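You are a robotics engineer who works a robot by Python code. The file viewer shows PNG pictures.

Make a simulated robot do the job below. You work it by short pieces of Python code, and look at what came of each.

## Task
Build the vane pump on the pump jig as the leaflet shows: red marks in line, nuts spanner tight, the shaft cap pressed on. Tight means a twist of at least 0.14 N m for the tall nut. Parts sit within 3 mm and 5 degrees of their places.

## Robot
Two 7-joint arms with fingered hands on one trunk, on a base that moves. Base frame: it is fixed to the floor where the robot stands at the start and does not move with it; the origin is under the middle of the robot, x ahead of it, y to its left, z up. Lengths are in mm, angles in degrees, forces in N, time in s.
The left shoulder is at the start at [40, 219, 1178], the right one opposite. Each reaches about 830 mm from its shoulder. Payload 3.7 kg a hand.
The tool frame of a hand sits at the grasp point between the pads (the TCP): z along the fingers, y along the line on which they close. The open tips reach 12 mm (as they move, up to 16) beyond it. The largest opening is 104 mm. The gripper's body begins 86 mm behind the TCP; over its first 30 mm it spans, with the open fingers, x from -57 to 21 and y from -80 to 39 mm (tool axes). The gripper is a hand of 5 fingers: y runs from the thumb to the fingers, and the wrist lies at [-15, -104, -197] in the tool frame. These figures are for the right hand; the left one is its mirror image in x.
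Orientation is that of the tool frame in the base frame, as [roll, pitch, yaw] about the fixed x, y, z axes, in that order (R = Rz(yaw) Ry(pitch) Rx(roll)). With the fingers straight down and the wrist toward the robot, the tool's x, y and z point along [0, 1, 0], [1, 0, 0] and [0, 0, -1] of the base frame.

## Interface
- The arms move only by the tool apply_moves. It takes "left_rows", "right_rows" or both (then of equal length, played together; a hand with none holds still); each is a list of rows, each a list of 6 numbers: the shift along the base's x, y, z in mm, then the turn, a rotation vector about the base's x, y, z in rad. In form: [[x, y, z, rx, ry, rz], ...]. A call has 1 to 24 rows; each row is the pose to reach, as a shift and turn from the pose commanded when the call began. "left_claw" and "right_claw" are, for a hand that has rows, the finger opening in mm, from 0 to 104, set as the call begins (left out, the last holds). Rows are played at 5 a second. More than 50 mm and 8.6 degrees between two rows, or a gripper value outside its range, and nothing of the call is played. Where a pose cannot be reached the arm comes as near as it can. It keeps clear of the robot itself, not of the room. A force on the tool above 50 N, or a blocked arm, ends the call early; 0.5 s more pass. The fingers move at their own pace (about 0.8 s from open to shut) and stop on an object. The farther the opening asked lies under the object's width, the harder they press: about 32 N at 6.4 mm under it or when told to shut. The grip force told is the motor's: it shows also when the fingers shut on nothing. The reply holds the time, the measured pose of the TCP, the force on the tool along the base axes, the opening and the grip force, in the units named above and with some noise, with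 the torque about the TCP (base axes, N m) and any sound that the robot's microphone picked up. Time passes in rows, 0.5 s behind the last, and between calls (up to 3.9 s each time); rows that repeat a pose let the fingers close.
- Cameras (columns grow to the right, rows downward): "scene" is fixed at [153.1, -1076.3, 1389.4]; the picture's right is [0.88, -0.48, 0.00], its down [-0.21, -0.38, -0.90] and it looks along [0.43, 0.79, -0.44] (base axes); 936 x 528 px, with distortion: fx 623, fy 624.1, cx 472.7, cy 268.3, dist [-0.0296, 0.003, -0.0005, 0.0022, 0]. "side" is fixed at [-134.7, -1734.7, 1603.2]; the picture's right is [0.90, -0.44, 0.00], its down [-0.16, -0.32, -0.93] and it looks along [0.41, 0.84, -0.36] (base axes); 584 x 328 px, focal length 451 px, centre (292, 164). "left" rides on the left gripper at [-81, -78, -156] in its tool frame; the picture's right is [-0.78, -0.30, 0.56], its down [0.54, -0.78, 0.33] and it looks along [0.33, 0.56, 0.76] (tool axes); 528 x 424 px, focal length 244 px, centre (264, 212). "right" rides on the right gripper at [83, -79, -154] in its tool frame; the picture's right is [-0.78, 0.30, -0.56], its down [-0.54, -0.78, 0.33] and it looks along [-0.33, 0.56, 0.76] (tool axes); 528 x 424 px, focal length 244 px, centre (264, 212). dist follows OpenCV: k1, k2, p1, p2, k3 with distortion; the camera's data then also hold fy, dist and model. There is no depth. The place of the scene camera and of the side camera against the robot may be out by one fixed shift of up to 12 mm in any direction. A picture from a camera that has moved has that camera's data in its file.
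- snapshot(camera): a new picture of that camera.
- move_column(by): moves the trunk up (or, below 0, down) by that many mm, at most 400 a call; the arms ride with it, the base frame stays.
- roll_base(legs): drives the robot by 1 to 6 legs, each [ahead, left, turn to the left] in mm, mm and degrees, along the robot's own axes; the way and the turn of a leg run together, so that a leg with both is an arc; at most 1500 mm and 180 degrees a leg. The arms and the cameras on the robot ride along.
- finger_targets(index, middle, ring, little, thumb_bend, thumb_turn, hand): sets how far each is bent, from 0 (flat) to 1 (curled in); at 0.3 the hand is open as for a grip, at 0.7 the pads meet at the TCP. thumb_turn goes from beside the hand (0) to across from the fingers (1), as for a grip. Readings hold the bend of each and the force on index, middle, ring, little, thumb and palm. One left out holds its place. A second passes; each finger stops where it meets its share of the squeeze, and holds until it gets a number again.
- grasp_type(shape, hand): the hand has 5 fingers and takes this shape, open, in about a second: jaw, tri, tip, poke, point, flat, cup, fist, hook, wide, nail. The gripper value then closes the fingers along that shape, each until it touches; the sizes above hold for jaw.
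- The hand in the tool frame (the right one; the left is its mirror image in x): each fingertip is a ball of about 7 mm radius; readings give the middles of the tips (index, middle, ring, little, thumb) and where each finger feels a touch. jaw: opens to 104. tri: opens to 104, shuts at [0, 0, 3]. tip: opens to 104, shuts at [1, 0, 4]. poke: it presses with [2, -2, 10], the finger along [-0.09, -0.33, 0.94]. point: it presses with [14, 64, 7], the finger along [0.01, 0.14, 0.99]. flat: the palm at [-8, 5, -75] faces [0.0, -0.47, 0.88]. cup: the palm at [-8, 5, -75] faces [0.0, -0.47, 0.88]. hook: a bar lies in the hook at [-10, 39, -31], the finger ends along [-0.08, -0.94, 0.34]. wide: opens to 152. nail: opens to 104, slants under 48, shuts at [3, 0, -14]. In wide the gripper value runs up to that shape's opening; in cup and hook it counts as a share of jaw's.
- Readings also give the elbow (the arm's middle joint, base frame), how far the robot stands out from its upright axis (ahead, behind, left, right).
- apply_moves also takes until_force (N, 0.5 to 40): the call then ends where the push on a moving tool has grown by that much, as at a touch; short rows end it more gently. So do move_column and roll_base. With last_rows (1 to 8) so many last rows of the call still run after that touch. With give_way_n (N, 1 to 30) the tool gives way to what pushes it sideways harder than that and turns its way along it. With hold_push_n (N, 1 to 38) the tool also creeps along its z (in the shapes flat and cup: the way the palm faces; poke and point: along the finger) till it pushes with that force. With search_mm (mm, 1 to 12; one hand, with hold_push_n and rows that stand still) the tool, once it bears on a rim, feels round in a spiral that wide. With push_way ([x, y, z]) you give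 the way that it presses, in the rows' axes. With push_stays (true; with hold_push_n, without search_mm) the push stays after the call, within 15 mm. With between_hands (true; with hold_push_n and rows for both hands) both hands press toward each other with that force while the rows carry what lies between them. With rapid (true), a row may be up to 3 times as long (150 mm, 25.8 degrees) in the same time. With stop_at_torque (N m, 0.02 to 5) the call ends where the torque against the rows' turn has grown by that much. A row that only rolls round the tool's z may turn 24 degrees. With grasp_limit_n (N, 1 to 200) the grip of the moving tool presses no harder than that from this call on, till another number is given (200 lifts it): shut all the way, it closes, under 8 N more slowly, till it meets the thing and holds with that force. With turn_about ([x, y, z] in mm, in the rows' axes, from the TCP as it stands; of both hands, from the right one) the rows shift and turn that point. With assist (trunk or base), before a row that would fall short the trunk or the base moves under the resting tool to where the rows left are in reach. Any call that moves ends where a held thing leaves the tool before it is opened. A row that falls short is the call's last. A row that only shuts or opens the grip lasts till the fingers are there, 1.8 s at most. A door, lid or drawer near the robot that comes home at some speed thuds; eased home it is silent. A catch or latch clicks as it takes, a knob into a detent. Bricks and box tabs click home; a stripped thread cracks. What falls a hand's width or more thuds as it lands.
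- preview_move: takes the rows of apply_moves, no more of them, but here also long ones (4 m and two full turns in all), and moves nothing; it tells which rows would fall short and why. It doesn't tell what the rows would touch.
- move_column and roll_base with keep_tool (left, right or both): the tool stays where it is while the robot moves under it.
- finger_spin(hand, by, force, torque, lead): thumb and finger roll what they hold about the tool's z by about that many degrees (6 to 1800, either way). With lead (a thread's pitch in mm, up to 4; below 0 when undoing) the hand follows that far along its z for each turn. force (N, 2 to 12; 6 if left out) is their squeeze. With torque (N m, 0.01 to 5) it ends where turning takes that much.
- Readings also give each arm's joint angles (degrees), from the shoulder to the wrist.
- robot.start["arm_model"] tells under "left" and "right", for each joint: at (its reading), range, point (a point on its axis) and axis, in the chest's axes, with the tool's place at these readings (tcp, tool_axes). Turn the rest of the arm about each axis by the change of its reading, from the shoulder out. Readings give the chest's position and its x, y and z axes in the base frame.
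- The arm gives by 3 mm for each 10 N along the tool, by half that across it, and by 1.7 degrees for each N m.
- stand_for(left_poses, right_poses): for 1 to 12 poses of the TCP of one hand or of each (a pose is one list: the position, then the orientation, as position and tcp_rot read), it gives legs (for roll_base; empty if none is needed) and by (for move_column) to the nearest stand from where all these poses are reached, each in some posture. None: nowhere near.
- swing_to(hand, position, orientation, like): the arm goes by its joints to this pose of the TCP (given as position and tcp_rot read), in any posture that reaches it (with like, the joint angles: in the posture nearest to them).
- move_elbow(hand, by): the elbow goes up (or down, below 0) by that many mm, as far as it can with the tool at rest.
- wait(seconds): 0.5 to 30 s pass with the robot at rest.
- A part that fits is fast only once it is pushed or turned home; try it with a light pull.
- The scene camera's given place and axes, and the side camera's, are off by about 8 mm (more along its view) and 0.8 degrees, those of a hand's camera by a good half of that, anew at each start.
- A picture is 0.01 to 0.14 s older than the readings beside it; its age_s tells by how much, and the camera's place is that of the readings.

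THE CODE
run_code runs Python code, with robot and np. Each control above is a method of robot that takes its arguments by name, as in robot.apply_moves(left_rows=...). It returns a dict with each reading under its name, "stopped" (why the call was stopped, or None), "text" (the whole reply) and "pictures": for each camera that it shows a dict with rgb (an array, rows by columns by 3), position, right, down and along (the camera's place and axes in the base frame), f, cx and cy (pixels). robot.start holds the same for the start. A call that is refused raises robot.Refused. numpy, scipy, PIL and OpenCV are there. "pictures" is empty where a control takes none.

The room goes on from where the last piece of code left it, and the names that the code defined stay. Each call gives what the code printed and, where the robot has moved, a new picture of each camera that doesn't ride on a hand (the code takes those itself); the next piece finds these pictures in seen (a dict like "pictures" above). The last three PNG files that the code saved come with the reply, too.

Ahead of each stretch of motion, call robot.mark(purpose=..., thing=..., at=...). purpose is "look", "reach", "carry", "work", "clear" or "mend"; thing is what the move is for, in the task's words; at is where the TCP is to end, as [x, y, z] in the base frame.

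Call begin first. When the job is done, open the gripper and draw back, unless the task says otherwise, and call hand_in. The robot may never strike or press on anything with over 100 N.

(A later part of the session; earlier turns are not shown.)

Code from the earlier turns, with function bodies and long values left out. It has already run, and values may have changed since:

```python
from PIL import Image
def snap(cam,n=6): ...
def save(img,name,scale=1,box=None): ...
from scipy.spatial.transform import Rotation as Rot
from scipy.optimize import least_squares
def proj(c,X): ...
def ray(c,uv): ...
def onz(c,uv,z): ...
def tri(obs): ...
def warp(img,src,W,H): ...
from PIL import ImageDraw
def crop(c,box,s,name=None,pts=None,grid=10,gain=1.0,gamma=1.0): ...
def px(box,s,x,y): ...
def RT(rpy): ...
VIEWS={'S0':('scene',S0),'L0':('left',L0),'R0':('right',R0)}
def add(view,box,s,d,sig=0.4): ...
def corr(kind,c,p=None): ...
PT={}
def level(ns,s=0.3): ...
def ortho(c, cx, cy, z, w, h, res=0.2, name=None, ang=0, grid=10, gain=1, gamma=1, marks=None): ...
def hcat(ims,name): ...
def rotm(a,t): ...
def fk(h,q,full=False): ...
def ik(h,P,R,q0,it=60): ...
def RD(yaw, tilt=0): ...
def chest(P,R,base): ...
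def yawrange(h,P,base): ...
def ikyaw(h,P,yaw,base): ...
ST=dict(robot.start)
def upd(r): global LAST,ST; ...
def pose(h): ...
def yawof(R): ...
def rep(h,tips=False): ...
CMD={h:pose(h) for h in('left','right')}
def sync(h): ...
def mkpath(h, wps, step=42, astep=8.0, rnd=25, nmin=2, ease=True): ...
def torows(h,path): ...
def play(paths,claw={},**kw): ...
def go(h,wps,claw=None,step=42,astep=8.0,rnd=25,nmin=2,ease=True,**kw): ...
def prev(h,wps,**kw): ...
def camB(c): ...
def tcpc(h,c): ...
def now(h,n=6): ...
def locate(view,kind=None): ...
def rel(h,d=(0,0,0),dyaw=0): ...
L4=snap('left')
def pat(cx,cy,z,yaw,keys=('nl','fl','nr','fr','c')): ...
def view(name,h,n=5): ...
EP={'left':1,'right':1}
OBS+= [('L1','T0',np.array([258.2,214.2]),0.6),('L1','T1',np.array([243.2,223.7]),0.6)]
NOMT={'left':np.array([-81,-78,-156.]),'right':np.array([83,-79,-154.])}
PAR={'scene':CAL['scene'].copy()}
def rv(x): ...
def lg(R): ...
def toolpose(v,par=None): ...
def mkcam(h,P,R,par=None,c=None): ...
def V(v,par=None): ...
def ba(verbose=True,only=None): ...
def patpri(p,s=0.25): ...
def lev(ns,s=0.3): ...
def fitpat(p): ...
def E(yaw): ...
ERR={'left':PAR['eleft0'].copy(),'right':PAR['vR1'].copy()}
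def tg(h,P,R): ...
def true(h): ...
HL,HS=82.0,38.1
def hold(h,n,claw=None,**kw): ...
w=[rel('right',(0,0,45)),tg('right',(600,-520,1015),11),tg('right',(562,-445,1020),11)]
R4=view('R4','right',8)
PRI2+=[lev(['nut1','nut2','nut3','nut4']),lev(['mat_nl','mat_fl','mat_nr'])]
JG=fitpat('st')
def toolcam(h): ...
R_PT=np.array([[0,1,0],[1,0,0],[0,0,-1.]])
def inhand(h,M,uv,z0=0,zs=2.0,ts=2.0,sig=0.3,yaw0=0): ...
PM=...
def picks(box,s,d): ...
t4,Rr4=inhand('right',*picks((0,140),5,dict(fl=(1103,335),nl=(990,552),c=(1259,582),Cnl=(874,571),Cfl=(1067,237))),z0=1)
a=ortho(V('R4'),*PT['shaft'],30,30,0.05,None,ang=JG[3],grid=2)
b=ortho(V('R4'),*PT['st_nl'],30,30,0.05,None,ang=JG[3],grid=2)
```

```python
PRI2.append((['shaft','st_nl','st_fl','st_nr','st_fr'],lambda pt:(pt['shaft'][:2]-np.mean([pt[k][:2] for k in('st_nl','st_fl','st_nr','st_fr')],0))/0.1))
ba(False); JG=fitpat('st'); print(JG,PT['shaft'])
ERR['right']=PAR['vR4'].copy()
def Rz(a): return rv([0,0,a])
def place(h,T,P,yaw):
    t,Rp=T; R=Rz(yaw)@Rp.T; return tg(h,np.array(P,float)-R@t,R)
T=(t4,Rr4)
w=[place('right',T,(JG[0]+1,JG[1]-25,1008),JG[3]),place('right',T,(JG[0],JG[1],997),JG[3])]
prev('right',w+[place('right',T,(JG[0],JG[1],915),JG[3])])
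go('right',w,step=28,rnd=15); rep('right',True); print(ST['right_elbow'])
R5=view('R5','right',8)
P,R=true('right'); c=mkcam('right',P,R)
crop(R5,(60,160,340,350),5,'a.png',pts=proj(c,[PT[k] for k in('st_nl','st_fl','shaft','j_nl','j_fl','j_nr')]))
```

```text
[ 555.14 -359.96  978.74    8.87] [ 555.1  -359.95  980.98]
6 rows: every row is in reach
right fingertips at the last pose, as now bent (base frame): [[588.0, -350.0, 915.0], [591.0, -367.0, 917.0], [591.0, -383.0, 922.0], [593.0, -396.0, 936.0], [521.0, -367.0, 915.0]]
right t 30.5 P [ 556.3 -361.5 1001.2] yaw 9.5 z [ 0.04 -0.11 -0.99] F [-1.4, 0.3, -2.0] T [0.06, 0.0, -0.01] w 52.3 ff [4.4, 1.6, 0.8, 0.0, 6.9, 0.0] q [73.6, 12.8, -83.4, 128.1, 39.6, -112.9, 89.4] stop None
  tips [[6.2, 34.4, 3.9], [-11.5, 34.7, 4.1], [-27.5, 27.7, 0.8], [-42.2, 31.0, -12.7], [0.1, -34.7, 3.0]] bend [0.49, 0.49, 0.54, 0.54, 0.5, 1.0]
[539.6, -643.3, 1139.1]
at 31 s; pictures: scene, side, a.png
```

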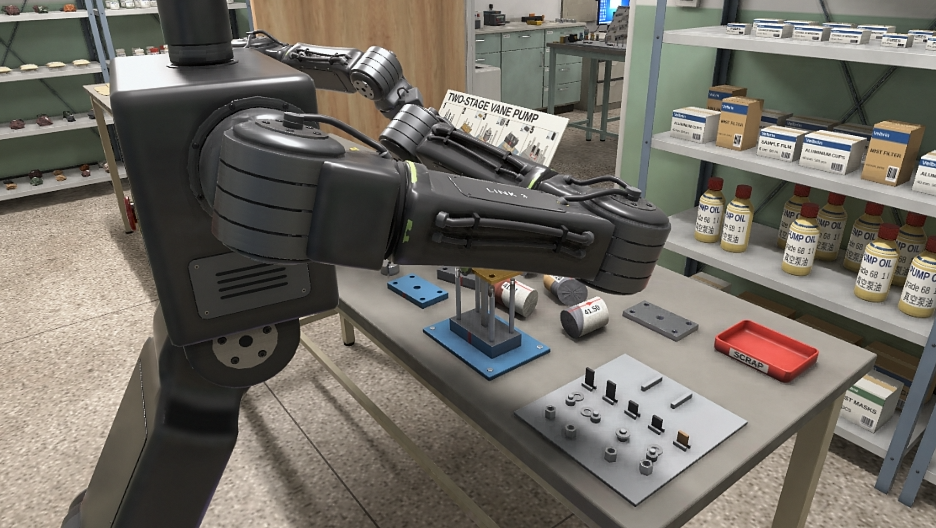

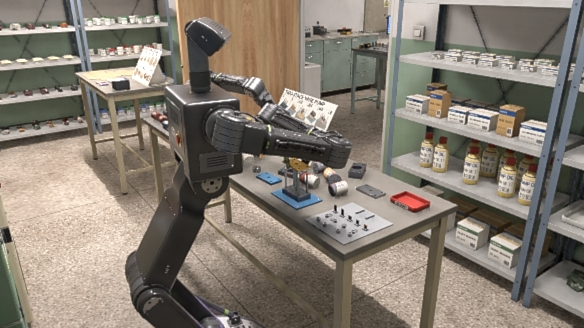

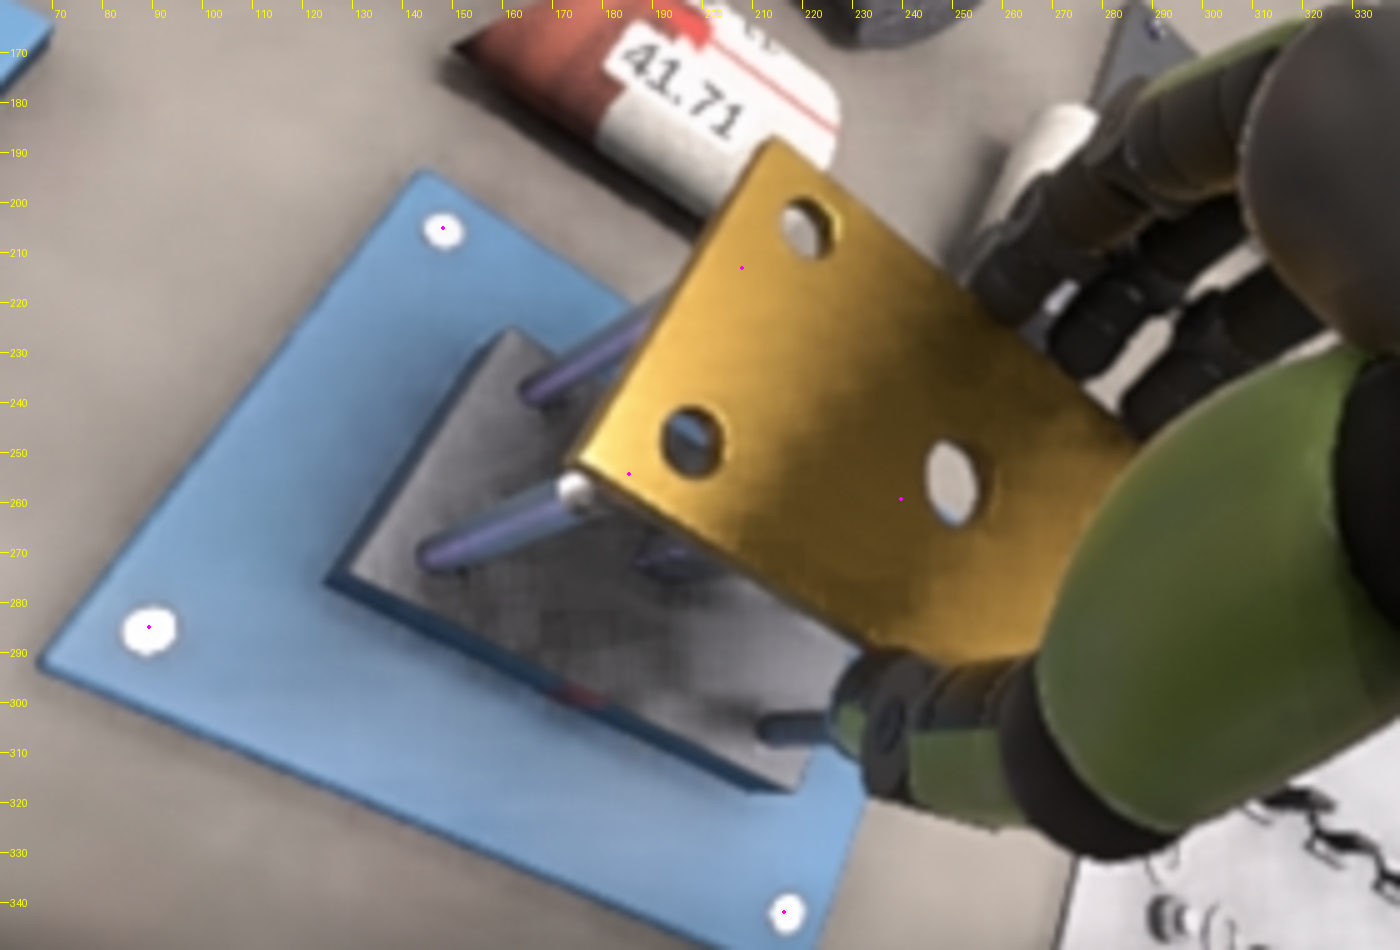

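```python
add('R5',(60,160),5,dict(j_nl=(149,630),j_fl=(443,230),j_nr=(787,914)),0.3)
T5=inhand('right',*picks((60,160),5,dict(fl=(812,228),nl=(694,442),c=(960,481),Cnl=(573,459),Cfl=(773,135))),z0=3,ts=8)
upd(robot.finger_targets(ring=0.42,little=0.44,hand='right')); rep('right',True)
R6=view('R6','right',8); S2=snap('scene',8)
crop(R6,(60,160,340,350),5,'a.png')
crop(S2,(420,250,560,380),8,'b.png')
```

```text
inhand t [ 1.4  -0.58  2.82] tilt/yaw [ 6.77  1.49 -2.07] sd [0.25 0.48 0.77 0.61 0.72 0.21] res [-0.86  0.13 -0.86 -0.05  0.38  0.12  0.72  0.03  0.59 -0.23]
right t 31.4 P [ 556.3 -361.5 1001.2] yaw 9.6 z [ 0.04 -0.11 -0.99] F [-0.6, 0.2, -3.4] T [0.01, -0.03, 0.0] w 54.1 ff [4.5, 1.8, 0.0, 0.0, 6.4, 0.0] q [73.6, 12.8, -83.4, 128.1, 39.6, -112.9, 89.4] stop None
  tips [[6.2, 34.4, 3.9], [-11.5, 34.7, 4.1], [-27.5, 42.7, 0.3], [-41.2, 32.9, -11.3], [0.1, -34.7, 3.0]] bend [0.49, 0.49, 0.43, 0.52, 0.5, 1.0]
at 31 s; pictures: scene, side, a.png, b.png
```

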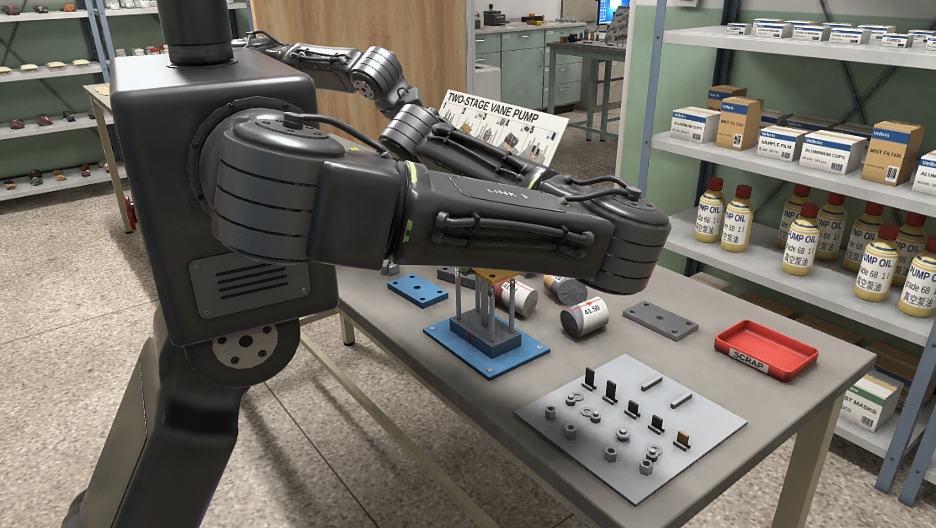

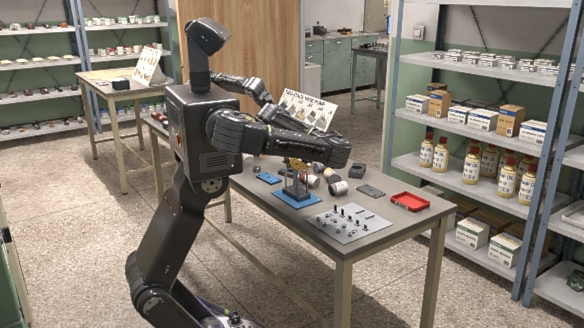

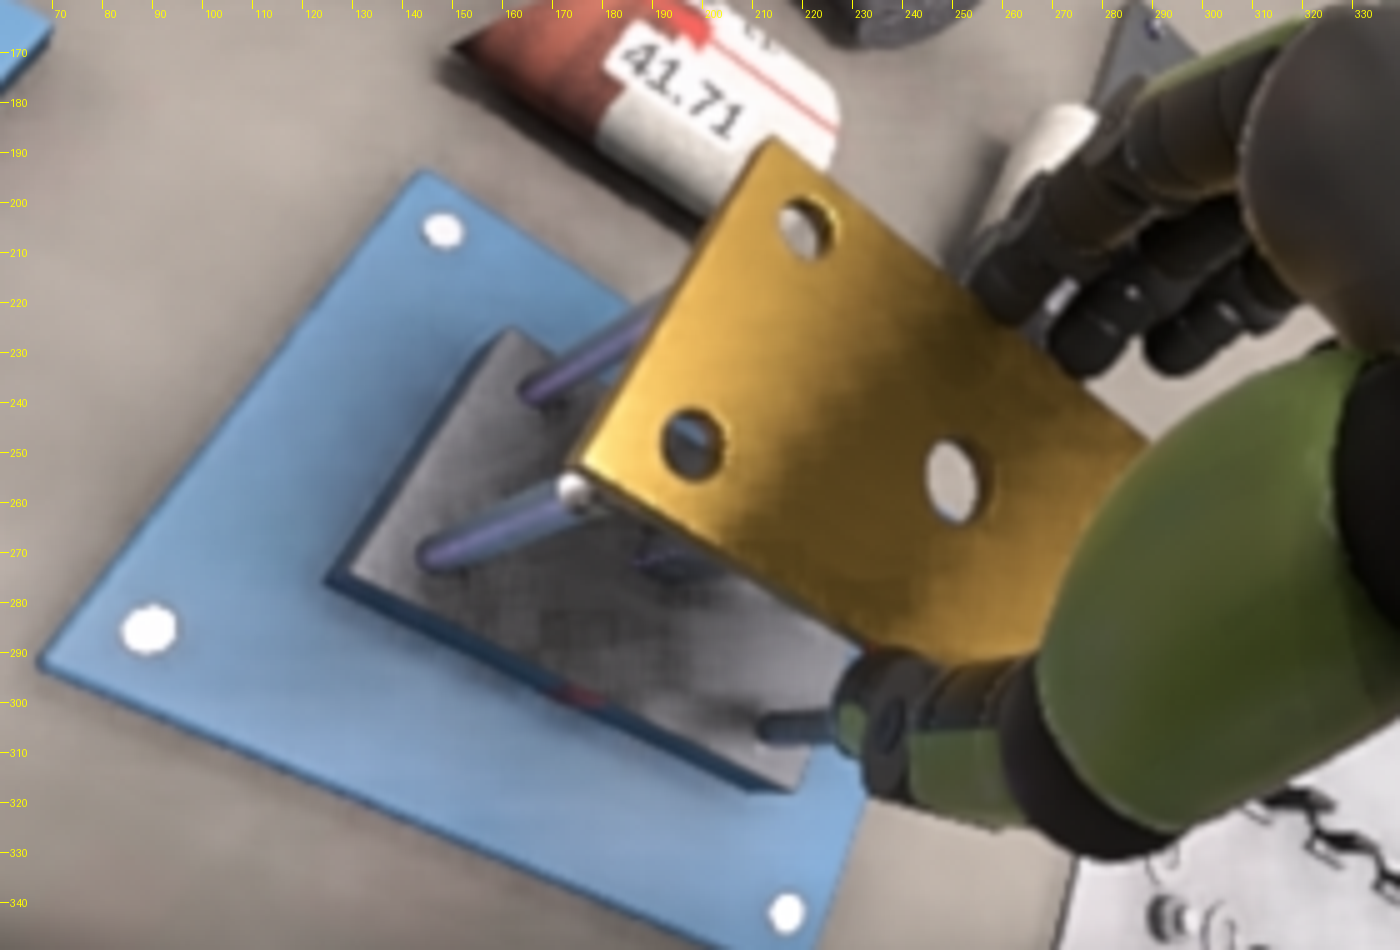

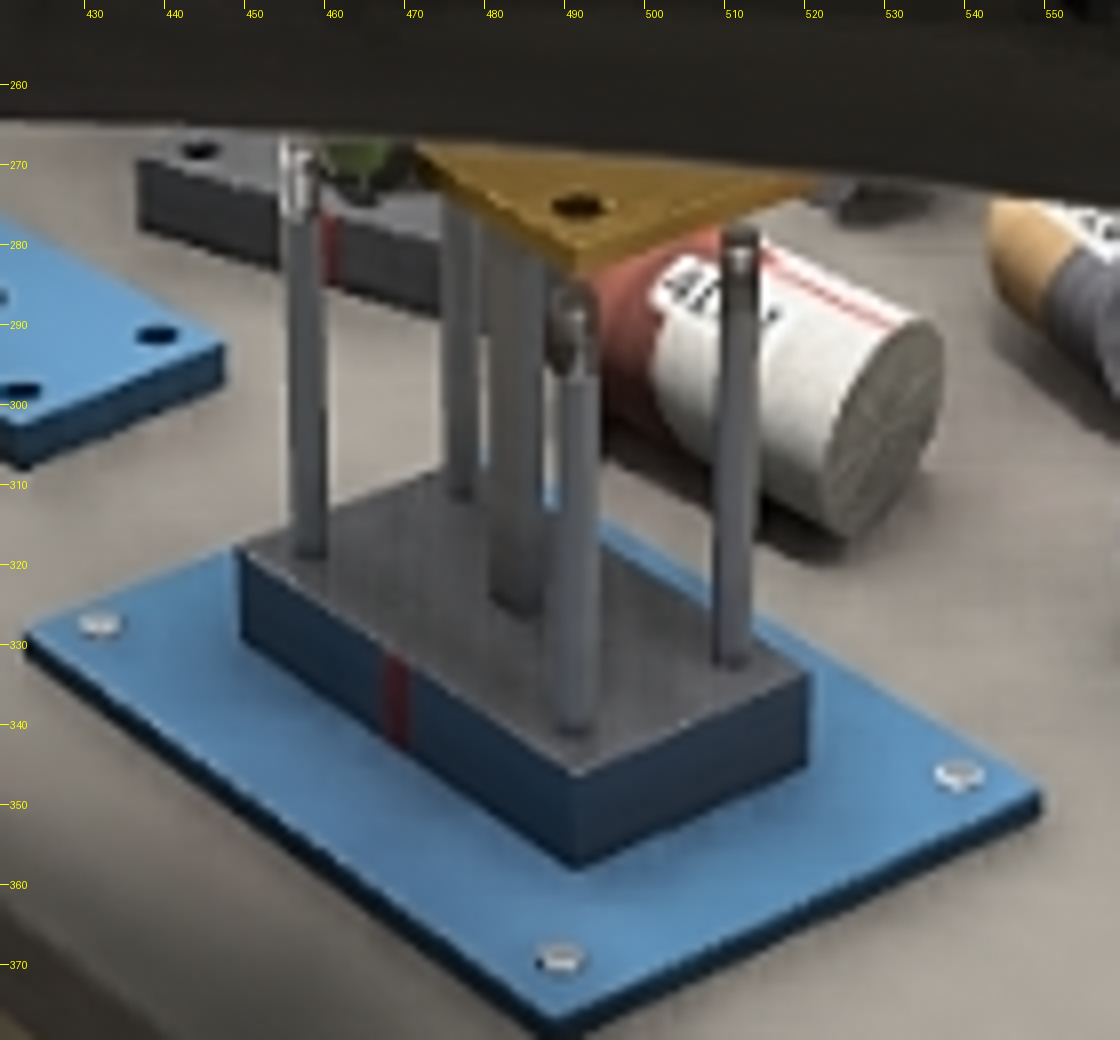

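```python
add('R6',(60,160),5,dict(j_nl=(149,629),j_fl=(443,230),j_nr=(787,913)),0.3)
OBS[:]=[o for o in OBS if o[0]!='R5']
ba(only=['R6']); JG=fitpat('st'); print(JG)
def fitpart(obs,p0,pri=(50,50,3,4,4,20)):
    # obs: list of (cam, model pts, uv, sigma); p=(x,y,z,tiltX,tiltY,yaw)
    p0=np.array(p0,float)
    def Rp(p): return Rz(p[5])@rv([p[3],p[4],0])
    def f(p): return np.concatenate([((proj(c,p[:3]+np.array(M,float)@Rp(p).T)-np.array(uv))/sg).ravel() for c,M,uv,sg in obs]+[(p-p0)/pri])
    s=least_squares(f,p0); sd=np.sqrt(np.diag(np.linalg.inv(s.jac.T@s.jac)))
    print('part',s.x,'sd',sd,'res/sig',s.fun[:-6]); return s.x[:3],Rp(s.x)
def totool(v,W): P,R=toolpose(v); return R.T@(W[0]-P),R.T@W[1]
PM['Cnr']=(-29,-52.5,0);PM['Cfr']=(29,-52.5,0)
W=fitpart([(V('R6'),*picks((60,160),5,dict(fl=(811,228),nl=(694,444),c=(960,480))),0.3),(V('R6'),*picks((60,160),5,dict(Cnl=(572,461),Cfl=(772,135))),0.6),
  (V('S0'),*picks((420,250),8,dict(nr=(579,207))),0.25),(V('S0'),*picks((420,250),8,dict(Cnr=(578,256))),0.5)],[*JG[:2],997,0,0,9])
T=totool('R6',W); ERR['right']=PAR['vR6'].copy(); print(T, place('right',T,(JG[0],JG[1],997),JG[3])[0]-CMD['right'][0])
```

```text
cost 136.3
  scene [ 0.08  8.64  2.36  0.31 -0.32  0.4 ]
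  mleft [-0.47  2.8   4.42 -0.29  0.02 -0.24]
  mright [-8.05  2.9  -2.56  0.19 -0.14  0.21]
  eleft0 [-0.39  0.89  0.69 -0.12  0.03 -0.12]
  eright1 [-1.35  0.05  1.32 -0.13 -0.1  -0.02]
  eright0 [-0.86 -0.63  0.87 -0.02 -0.04 -0.04]
  vR6 [-1.41  0.01  1.39 -0.01 -0.09 -0.1 ]
   S0 rms 0.23 {'r1': [-1.1, 0.0]}
   R2 rms 0.30 {'T2': [-1.0, 0.2]}
   R6 rms 0.07 {}
   ('pri', 'right') [-2.64  0.96 -0.79  0.37 -0.3   0.63 -0.3   0.03 -0.5   0.19 -0.1  -0.02]
[ 555.14 -360.14  978.99    8.85]
part [ 556.3  -360.45  996.33    0.95   -1.26    8.26] sd [0.26 0.22 0.36 0.58 0.67 0.27] res/sig [-1.35  0.33 -1.48 -0.09  0.99 -0.69  2.63  0.7   1.81 -0.54 -0.27  1.08 -0.9  -1.35]
(array([0.99, 0.4 , 4.21]), array([[-0.02,  0.99, -0.13],
       [ 1.  ,  0.02,  0.  ],
       [ 0.  , -0.13, -0.99]])) [-1.07  0.39  0.69]
at 31 s; pictures: none, as the robot has not moved
```

```python
def line(h,A,B,n):
    r=Rot.from_matrix(B[1]@A[1].T).as_rotvec()
    return [(A[0]+(B[0]-A[0])*k/n,Rot.from_rotvec(r*k/n).as_matrix()@A[1]) for k in range(1,n+1)]
def at(z,dx=0,dy=0,h='right',yaw=None): return place(h,T,(JG[0]+dx,JG[1]+dy,z),JG[3] if yaw is None else yaw)
p=line('right',CMD['right'],at(992),2)+line('right',at(992),at(972),8)+line('right',at(972),at(916),12)
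play({'right':p},until_force=4); rep('right',True); print(ST['right_elbow'], p[-1][0])
R7=view('R7','right',5); S2=snap('scene',5)
crop(R7,(60,160,340,350),5,'a.png')
```

```text
right t 36.3 P [ 554.  -361.2  921. ] yaw 9.9 z [ 0.02 -0.12 -0.99] F [0.1, 0.0, -3.3] T [-0.01, 0.01, 0.0] w 54.1 ff [4.7, 1.4, 0.0, 0.4, 6.1, 0.0] q [78.9, 12.4, -103.4, 123.4, 37.5, -98.1, 100.7] stop None
  tips [[6.2, 34.4, 3.9], [-11.5, 34.7, 4.1], [-27.5, 42.7, 0.3], [-40.6, 33.0, -11.6], [0.1, -34.7, 3.0]] bend [0.49, 0.49, 0.43, 0.52, 0.5, 1.0]
[546.4, -644.0, 1157.7] [ 556.24 -360.67  918.9 ]
at 36 s; pictures: scene, side, a.png
```

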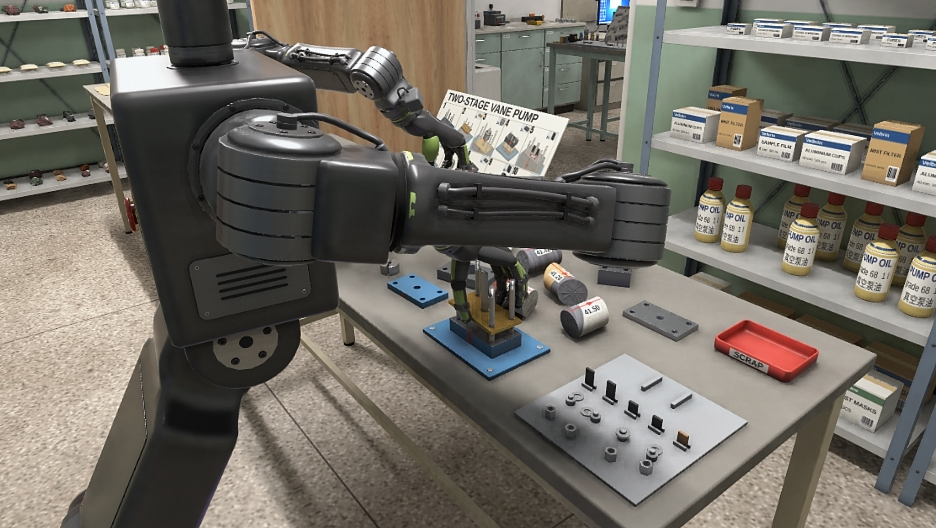

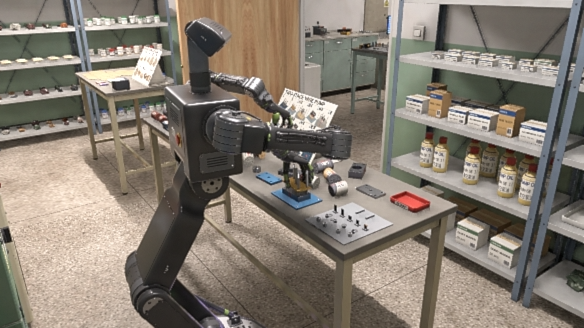

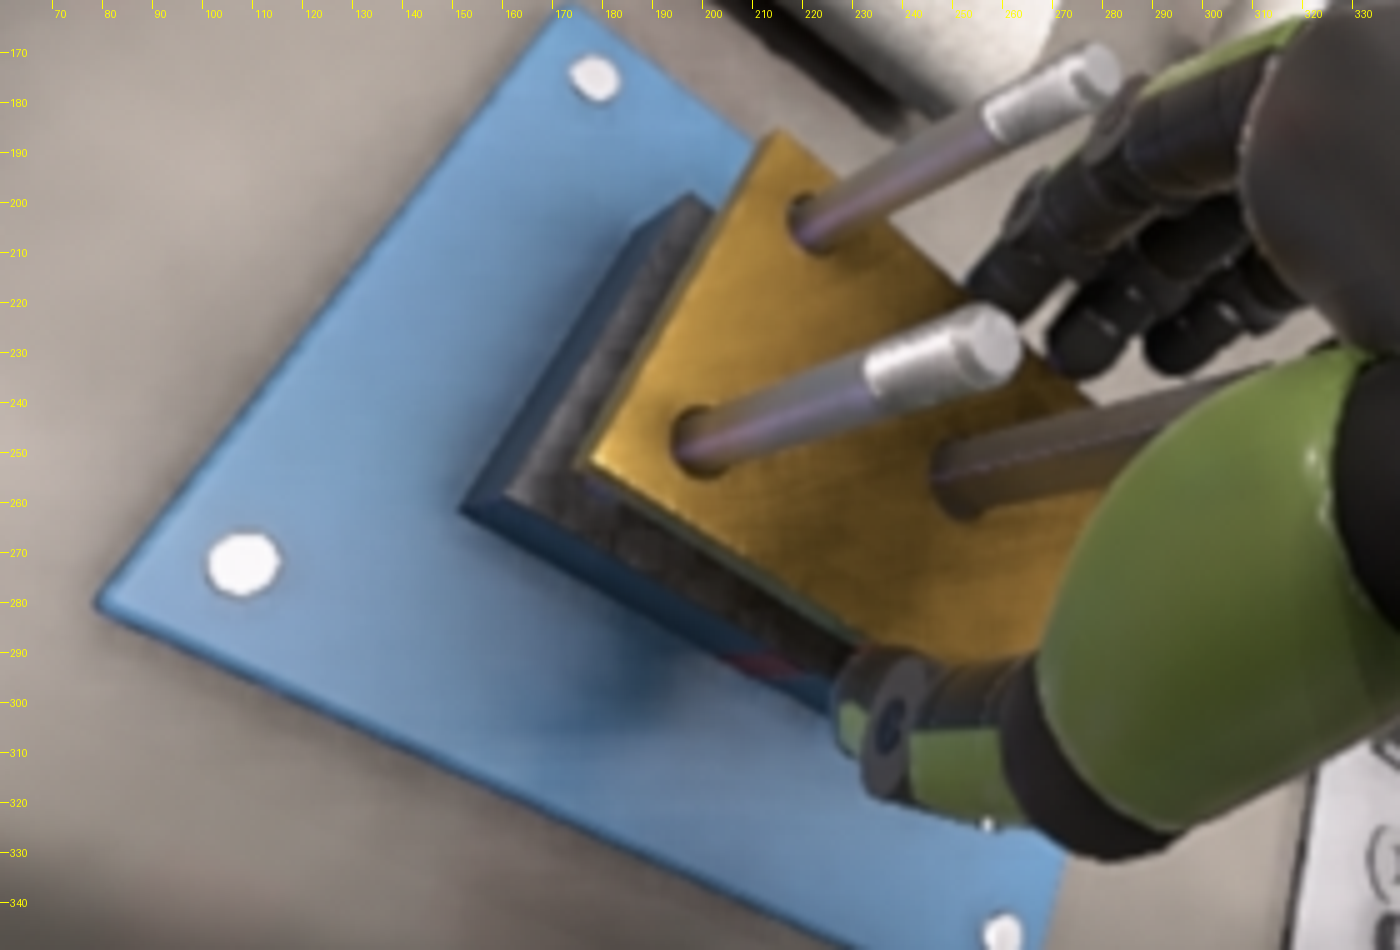

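```python
add('R7',(60,160),5,dict(j_nl=(243,564),j_fl=(595,78),j_nr=(1003,933),st_nl=(996,343),st_fl=(1102,66)),0.3)
crop(S2,(420,230,560,380),7,'b.png',gamma=0.6)
ba(only=['R7']); JG=fitpat('st'); print(JG)
print(onz(V('S0'),px((420,250),8,580,772),888), [tri([(V('S0'),px((420,250),8,*a)),(V('R4'),px((0,140),5,*b))]) for a,b in(((580,772),(812,712)),((237,546),(311,454)))])
```

```text
cost 157.0
  scene [-0.18  7.89  2.06  0.28 -0.31  0.42]
  mleft [-0.63  2.71  4.12 -0.31  0.04 -0.24]
  mright [-7.95  2.98 -2.49  0.16 -0.11  0.21]
  eleft0 [-0.36  0.83  0.74 -0.12  0.03 -0.13]
  eright1 [-1.47 -0.04  1.44 -0.08 -0.07 -0.09]
  eright0 [-0.89 -0.6   1.   -0.01 -0.05 -0.03]
  vR7 [-1.58 -0.11  1.46  0.06  0.01 -0.37]
   S0 rms 0.24 {'st_fl': [0.1, -0.9], 'r1': [-1.1, 0.0]}
   R2 rms 0.29 {'T2': [-1.0, 0.2]}
   R7 rms 0.24 {}
   ('pri', 'right') [-2.6   0.97 -0.76  0.3  -0.19  0.66 -0.39  0.14 -0.55  0.19 -0.16 -0.07]
[ 554.99 -360.3   979.48    8.9 ]
[ 537.57 -415.1   888.  ] [(array([ 536.05, -417.11,  889.51]), [array([-0.2,  0.1]), array([ 0.3, -0.2])]), (array([ 518.92, -313.18,  888.82]), [array([ 0., -0.]), array([-0.1,  0. ])])]
at 36 s; pictures: b.png
```

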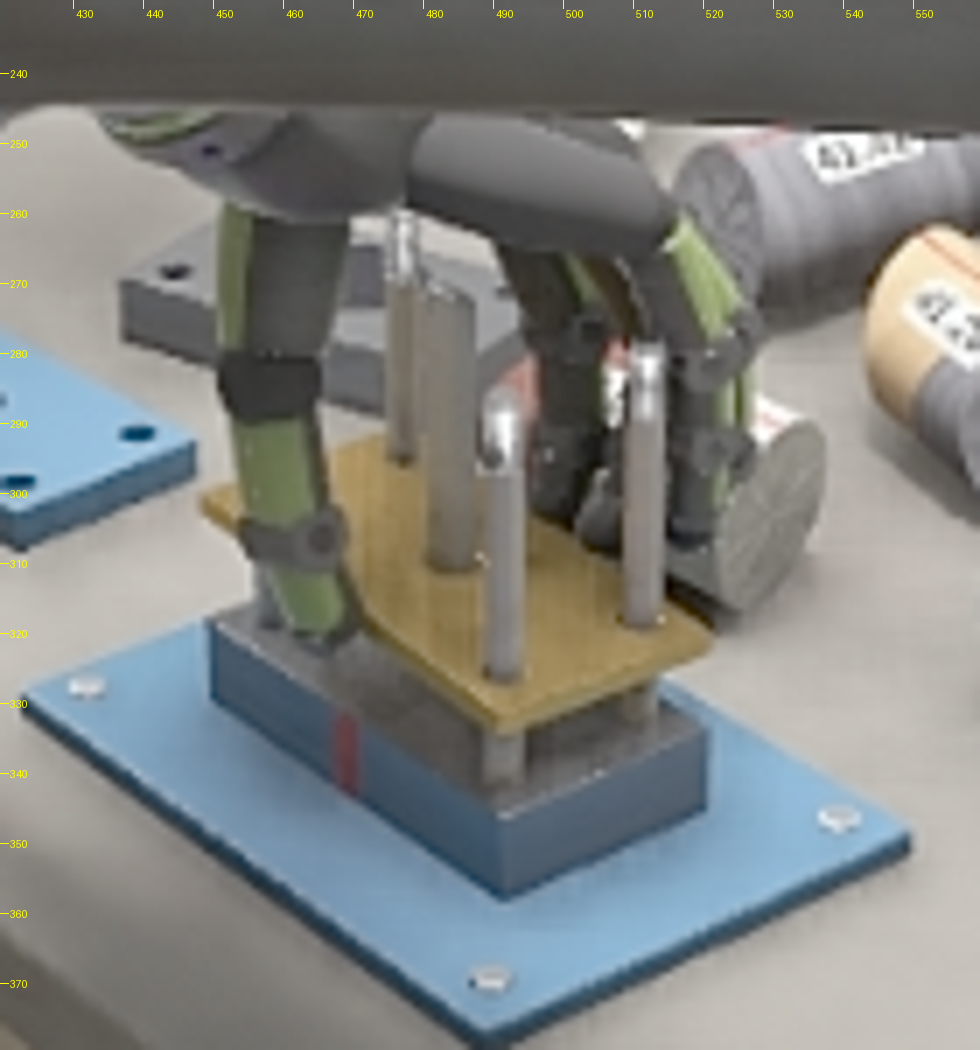

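```python
def play(paths,claw={},**kw):
    n=max(len(p) for p in paths.values()); paths={h:p+[p[-1]]*(n-len(p)) for h,p in paths.items()}
    nc=int(np.ceil(n/24)); cuts=[int(round(n*i/nc)) for i in range(nc+1)]
    for a,b in zip(cuts,cuts[1:]):
        args={h+'_rows':torows(h,p[a:b]) for h,p in paths.items()}
        if a==0: args.update({h+'_claw':v for h,v in claw.items()})
        r=upd(robot.apply_moves(**args,**kw))
        bad=False
        for h,p in paths.items():
            P,R=pose(h); e=np.linalg.norm(P-p[b-1][0]); ea=np.degrees(Rot.from_matrix(R@p[b-1][1].T).magnitude())
            if r['stopped'] or 'hold_push_n' in kw or 'give_way_n' in kw:
                # commanded pose unknown along the path: take nearest path point to the reading
                Pc=(P+tcp_from_cam(h))/2-ERR[h][:3]
                pts=[CMD[h]]+p[a:b]; best=None
                for A,B in zip(pts,pts[1:]):
                    d=B[0]-A[0]; s=np.clip((Pc-A[0])@d/max(d@d,1e-9),0,1); Q=A[0]+s*d; dist=np.linalg.norm(Q-Pc)
                    if best is None or dist<best[0]: best=(dist,Q,Rot.from_rotvec(Rot.from_matrix(B[1]@A[1].T).as_rotvec()*s).as_matrix()@A[1])
                Q=best[1].copy()
                if 'hold_push_n' in kw: Q[2]=Pc[2]
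                if 'search_mm' in kw or 'give_way_n' in kw: Q=Pc
                CMD[h]=(Q,best[2] if 'give_way_n' not in kw and 'stop_at_torque' not in kw else R); EP[h]+=1
            else: CMD[h]=p[b-1]
            if e>8 or ea>4: bad=True
        if r['stopped'] or (bad and b<n): print('ENDED EARLY',r['stopped']); break
    return r
def tcp_from_cam(h):
    c=robot.snapshot(camera=h)['pictures'][h]; g=PAR.get('g'+h,np.zeros(6))
    return c['position']-pose(h)[1]@(NOMT[h]+g[:3])
A=CMD['right']
play({'right':line('right',A,rel('right',(0,0,-23)),8)},until_force=3); rep('right',True); print(CMD['right'][0])
S2=snap('scene',5); crop(S2,(420,230,560,380),7,'b.png',gamma=0.6)
```

```text
ENDED EARLY stopped in row 5 (right hand): the force on the tool changed by as much as was asked; the commanded pose now lies on the row's line, as far along as the tool got
right t 37.8 P [ 555.8 -360.8  914.7] yaw 10.1 z [ 0.02 -0.13 -0.99] F [1.9, 0.5, 0.3] T [-0.12, 0.05, 0.06] w 36.6 ff [0.0, 0.0, 0.1, 1.6, 0.0, 0.0] q [78.2, 12.5, -103.8, 122.7, 36.7, -97.4, 100.2] stop stopped in row 5 (right hand): the force on the tool changed by as much as was asked; the commanded pose now lies on the row's line, as far along as the tool got
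  tips [[6.5, 26.9, 2.5], [-10.6, 30.7, 3.4], [-27.5, 42.7, 0.3], [-41.0, 38.9, -11.0], [1.1, -24.5, 0.8]] bend [0.55, 0.52, 0.43, 0.47, 0.56, 1.0]
[ 556.24 -360.67  913.1 ]
at 38 s; pictures: scene, side, b.png
```

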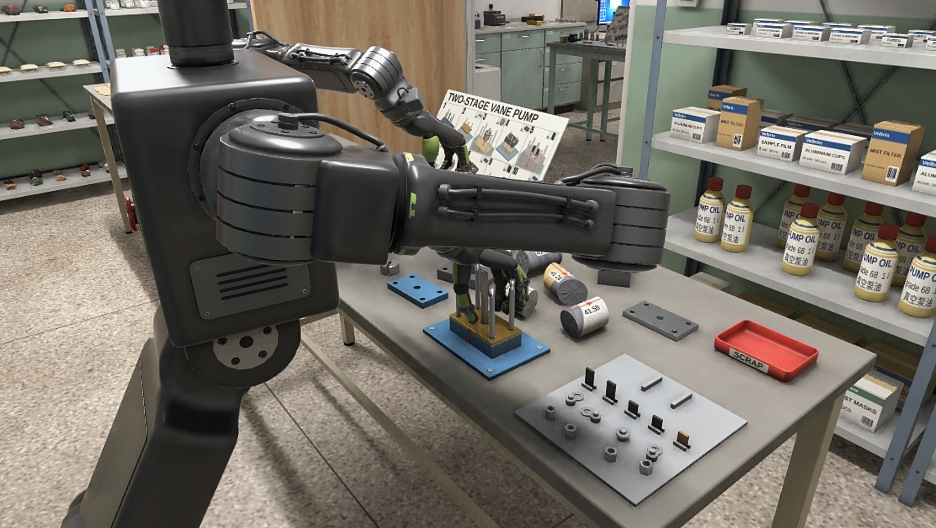

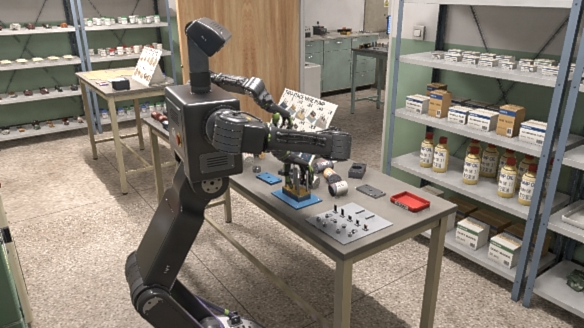

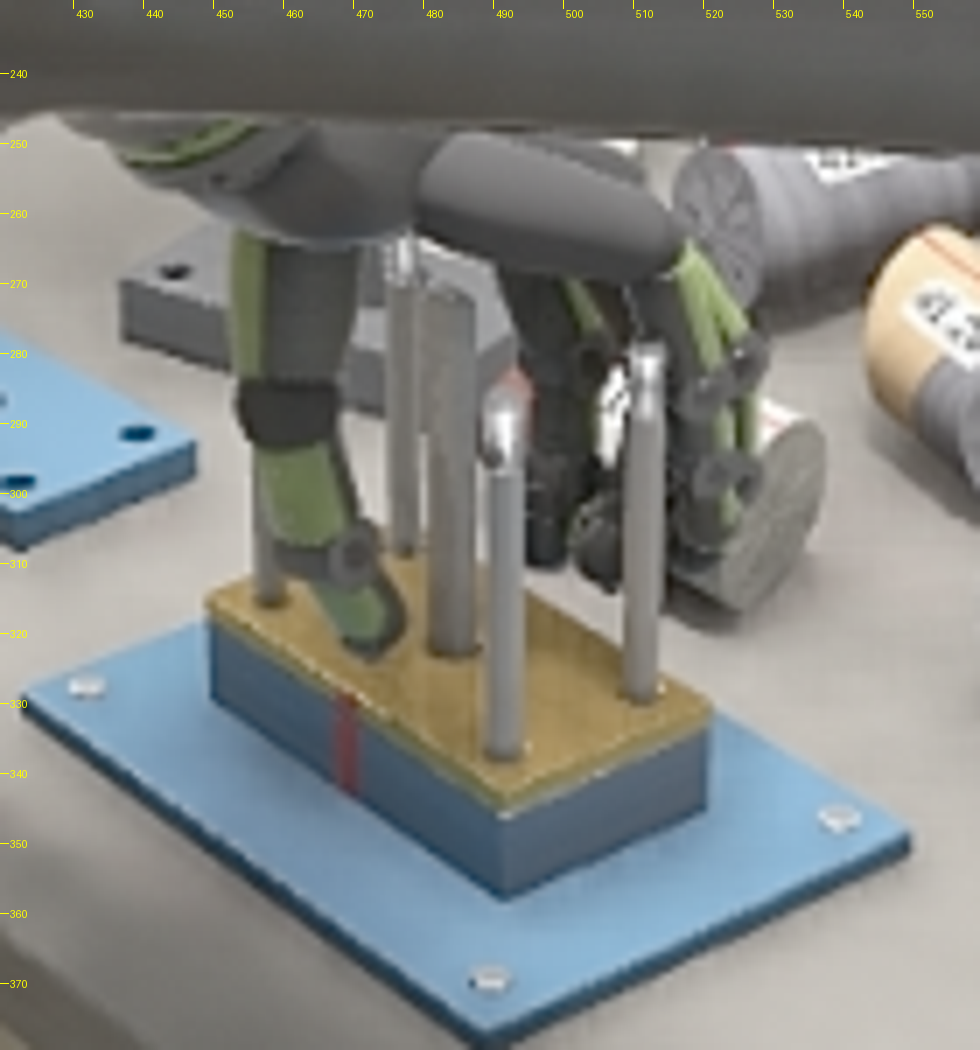

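```python
robot.mark(purpose='clear',thing='brass plate',at=[660,-650,1020])
A=CMD['right']
pr=[A]+mkpath('right',[rel('right',(0,0,102)),tg('right',(660,-650,1020),9)],step=40,rnd=18)
pl=mkpath('left',[tg('left',(556,-280,1030),9)],step=35)
pl=[CMD['left']]*(len(pr)-len(pl))+pl
print(robot.preview_move(left_rows=torows('left',pl),right_rows=torows('right',pr))['text'])
play({'left':pl,'right':pr},{'right':72}); rep('right'); rep('left',True)
L5=view('L5','left',8); crop(L5,(0,0,528,424),2.5,'a.png',grid=20)
```

```text
every row is in reach
left fingertips at the last pose, as now bent (base frame): [[587.0, -284.0, 1023.0], [585.0, -264.0, 1021.0], [584.0, -249.0, 1034.0], [564.0, -241.0, 1050.0], [542.0, -282.0, 1027.0]]
right fingertips at the last pose, as now bent (base frame): [[685.0, -640.0, 1016.0], [692.0, -656.0, 1016.0], [707.0, -671.0, 1019.0], [705.0, -685.0, 1031.0], [636.0, -653.0, 1017.0]]
right t 42.0 P [ 660.6 -651.6 1018.7] yaw 8.7 z [-0. -0. -1.] F [0.4, 0.0, -0.4] T [-0.02, 0.02, 0.03] w 73.9 ff [0.1, 0.0, 0.0, 0.0, 0.1, 0.0] q [87.6, 72.4, -89.6, 122.2, 61.7, -62.1, 48.2] stop None
left t 42.0 P [ 554.5 -281.5 1029.4] yaw 9.1 z [-0. -0. -1.] F [0.2, 0.1, -1.6] T [-0.02, 0.03, 0.0] w 30.1 ff [3.4, 5.3, 0.0, 0.1, 8.0, 0.1] q [92.1, 34.0, -92.3, 140.5, 56.3, -103.2, 112.2] stop None
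  tips [[-8.8, 32.4, 7.2], [11.9, 33.1, 9.9], [26.7, 34.0, -4.8], [36.9, 15.5, -20.4], [0.8, -12.0, 2.5]] bend [0.48, 0.48, 0.51, 0.7, 0.68, 1.0]
at 42 s; pictures: scene, side, a.png
```

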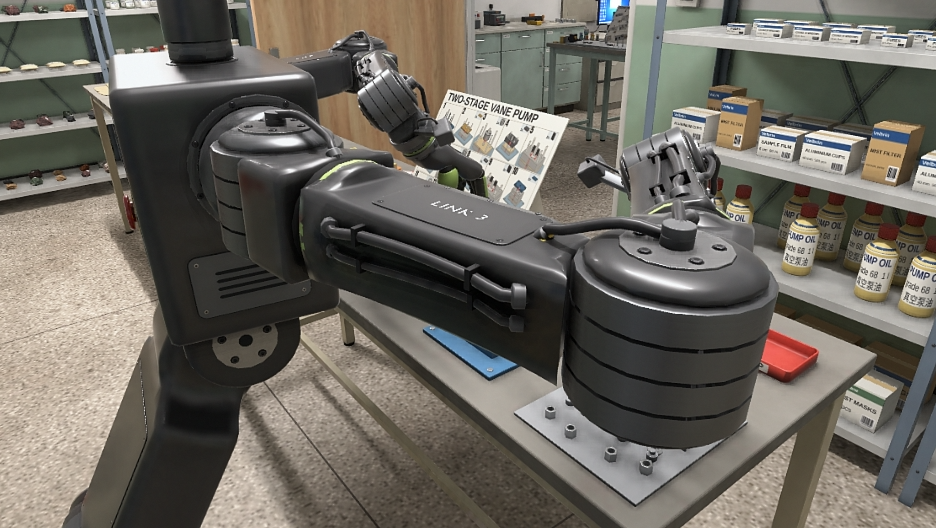

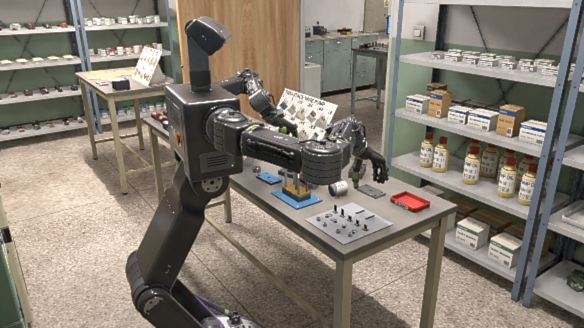

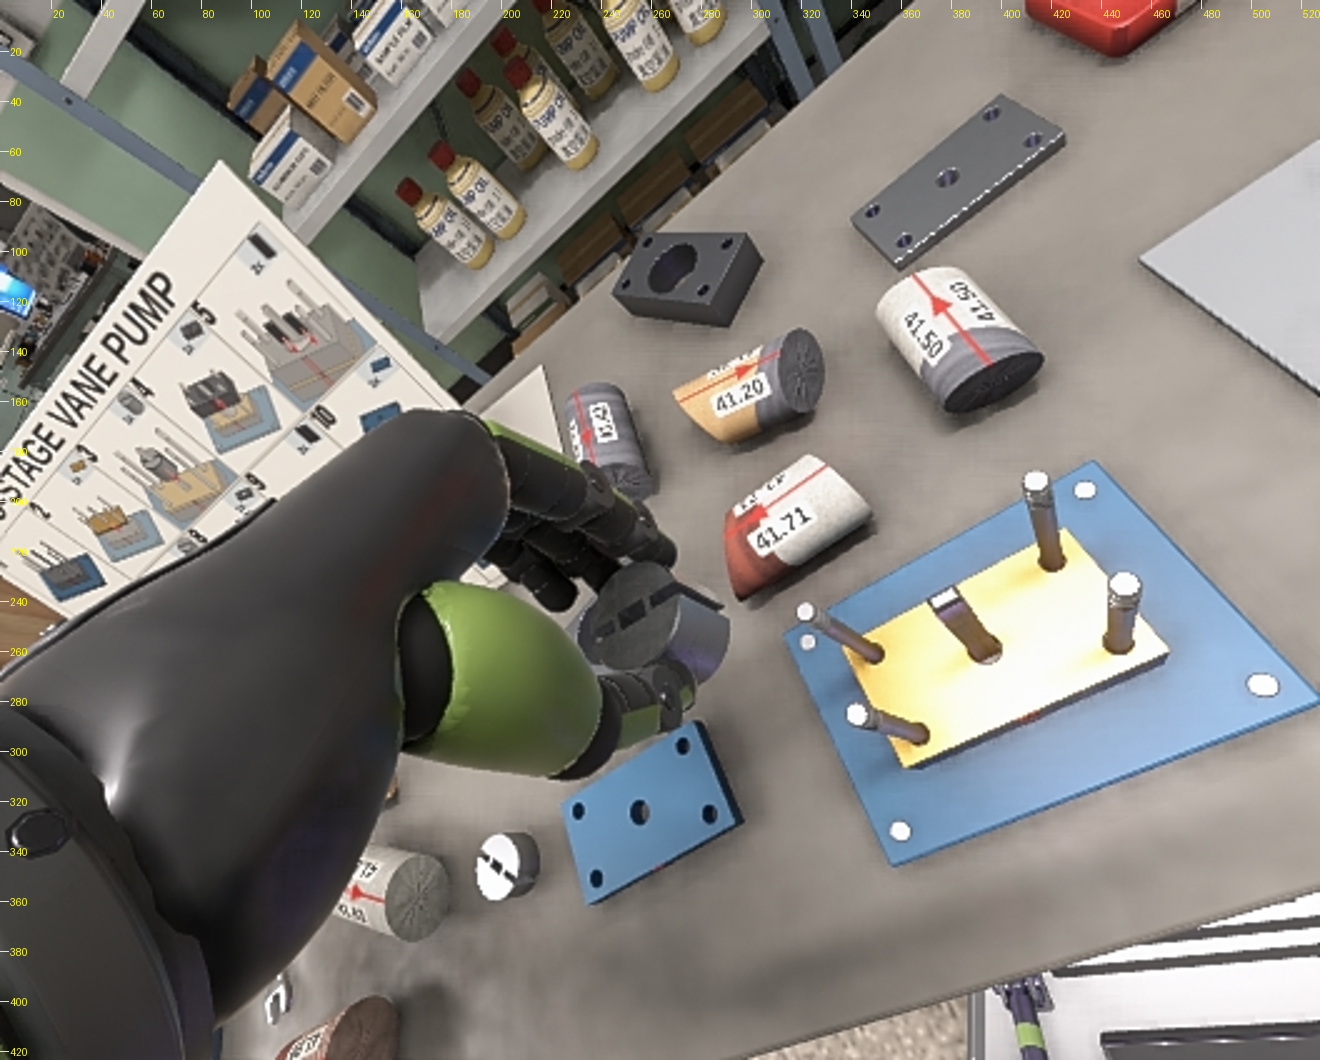

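```python
from scipy.ndimage import map_coordinates, gaussian_filter
def ringfit(c,X,r,pol,search=3.0,Rn=None,dr=0.7):
    g=c['rgb'].mean(2); th=np.linspace(0,2*np.pi,40,endpoint=False); U=np.stack([np.cos(th),np.sin(th),0*th],1)
    Rn=np.eye(3) if Rn is None else Rn; U=U@Rn.T
    def score(Cs,rr):
        def smp(q): p=proj(c,(Cs[:,None]+q*U[None]).reshape(-1,3)); return map_coordinates(g,[p[:,1],p[:,0]],order=1,mode='nearest').reshape(len(Cs),-1)
        d=(smp(rr-dr)-smp(rr+dr)); d=np.abs(d) if pol==0 else d*pol
        return (np.sign(d)*np.sqrt(np.abs(d))).mean(1)
    C=np.array(X,float)
    for s,st in((search,0.4),(0.5,0.07)):
        a=np.arange(-s,s+1e-6,st); G=np.stack(np.meshgrid(a,a),-1).reshape(-1,2); Cs=C+np.hstack([G,0*G[:,:1]])@Rn.T
        sc=np.array([score(Cs,rr) for rr in(r-.3,r,r+.3)]).max(0); C=Cs[sc.argmax()]
    return C,sc.max()
FEAT={}
for k in('j_nl','j_fl','j_nr','j_fr'): FEAT[k]=(4.1,1)
for k in('st_nl','st_fl','st_nr','st_fr'): FEAT[k]=(3.2,1)
for p in('cov','s2','mid'):
    for k in('nl','fl','nr','fr'): FEAT[p+'_'+k]=(4.5,-1)
for k in 'abde': FEAT['s1_'+k]=(4.5,-1)
FEAT['cov_c']=(6.4,-1)
def auto(v,names,search=3.0,sig=0.3,show=True,minsc=3.0):
    h,c0=VIEWS[v]
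    if 'v'+v not in PAR: PAR['v'+v]=ERR[h].copy()
    c=V(v); ims=[]
    for n in names:
        u=proj(c,PT[n])[0]
        if not(6<u[0]<521 and 6<u[1]<417) or (PT[n]-c['position'])@c['along']<0: continue
        C,sc=ringfit(c,PT[n],*FEAT[n],search); uv=proj(c,C)[0]
        OBS[:]=[o for o in OBS if not(o[0]==v and o[1]==n)]
        if sc>minsc: OBS.append((v,n,uv,sig))
        b=(int(uv[0])-14,int(uv[1])-14); im=crop(c0,(b[0],b[1],b[0]+28,b[1]+28),5,pts=[uv],grid=0); ImageDraw.Draw(im).text((2,2),'%s %.1f'%(n,sc),fill=(255,255,0) if sc>minsc else (255,0,0)); ims.append(im)
    o=Image.new('RGB',(140*min(8,len(ims)),140*((len(ims)+7)//8)))
    for i,im in enumerate(ims): o.paste(im,(140*(i%8),140*(i//8)))
    if show: o.save('f.png')
JN=['j_nl','j_fl','j_nr','j_fr']; SN=['st_nl','st_fl','st_nr','st_fr']
auto('L5',JN+SN+['cov_nl','cov_fl','cov_nr','cov_fr','s1_a','s1_b','s1_d','s1_e'],4)
ba(only=['L5']); JG=fitpat('st'); print(JG,PT['shaft'])
a=crop(L5,(222,214,302,284),11,gamma=0.6); b=crop(L4,(222,214,302,284),11,gamma=0.6); hcat([a,b],'a.png')
ortho(V('L5'),*PT['shaft'],30,30,0.05,'b.png',ang=JG[3],grid=2)
```

```text
cost 165.7
  scene [-1.16  7.35  1.5   0.25 -0.26  0.43]
  mleft [-1.12  2.6   4.17 -0.34 -0.07 -0.2 ]
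  mright [-7.63  2.82 -2.65  0.14 -0.07  0.22]
  eleft0 [-0.51  0.84  0.78 -0.16  0.02 -0.13]
  eright1 [-1.52 -0.02  1.43 -0.08 -0.07 -0.1 ]
  eright0 [-0.94 -0.38  0.91 -0.   -0.04 -0.02]
  vL5 [-0.76 -1.72 -0.35 -0.15  0.16  0.01]
  eleft1 [-0.76 -1.72 -0.35 -0.15  0.16  0.01]
   S0 rms 0.24 {'st_fl': [0.0, -0.9], 'r1': [-1.1, 0.1]}
   R2 rms 0.30 {'T2': [-1.0, 0.1]}
   L5 rms 0.08 {}
[ 554.84 -360.    979.71    9.13] [ 554.8  -359.99  981.55]
at 42 s; pictures: f.png, a.png, b.png
```

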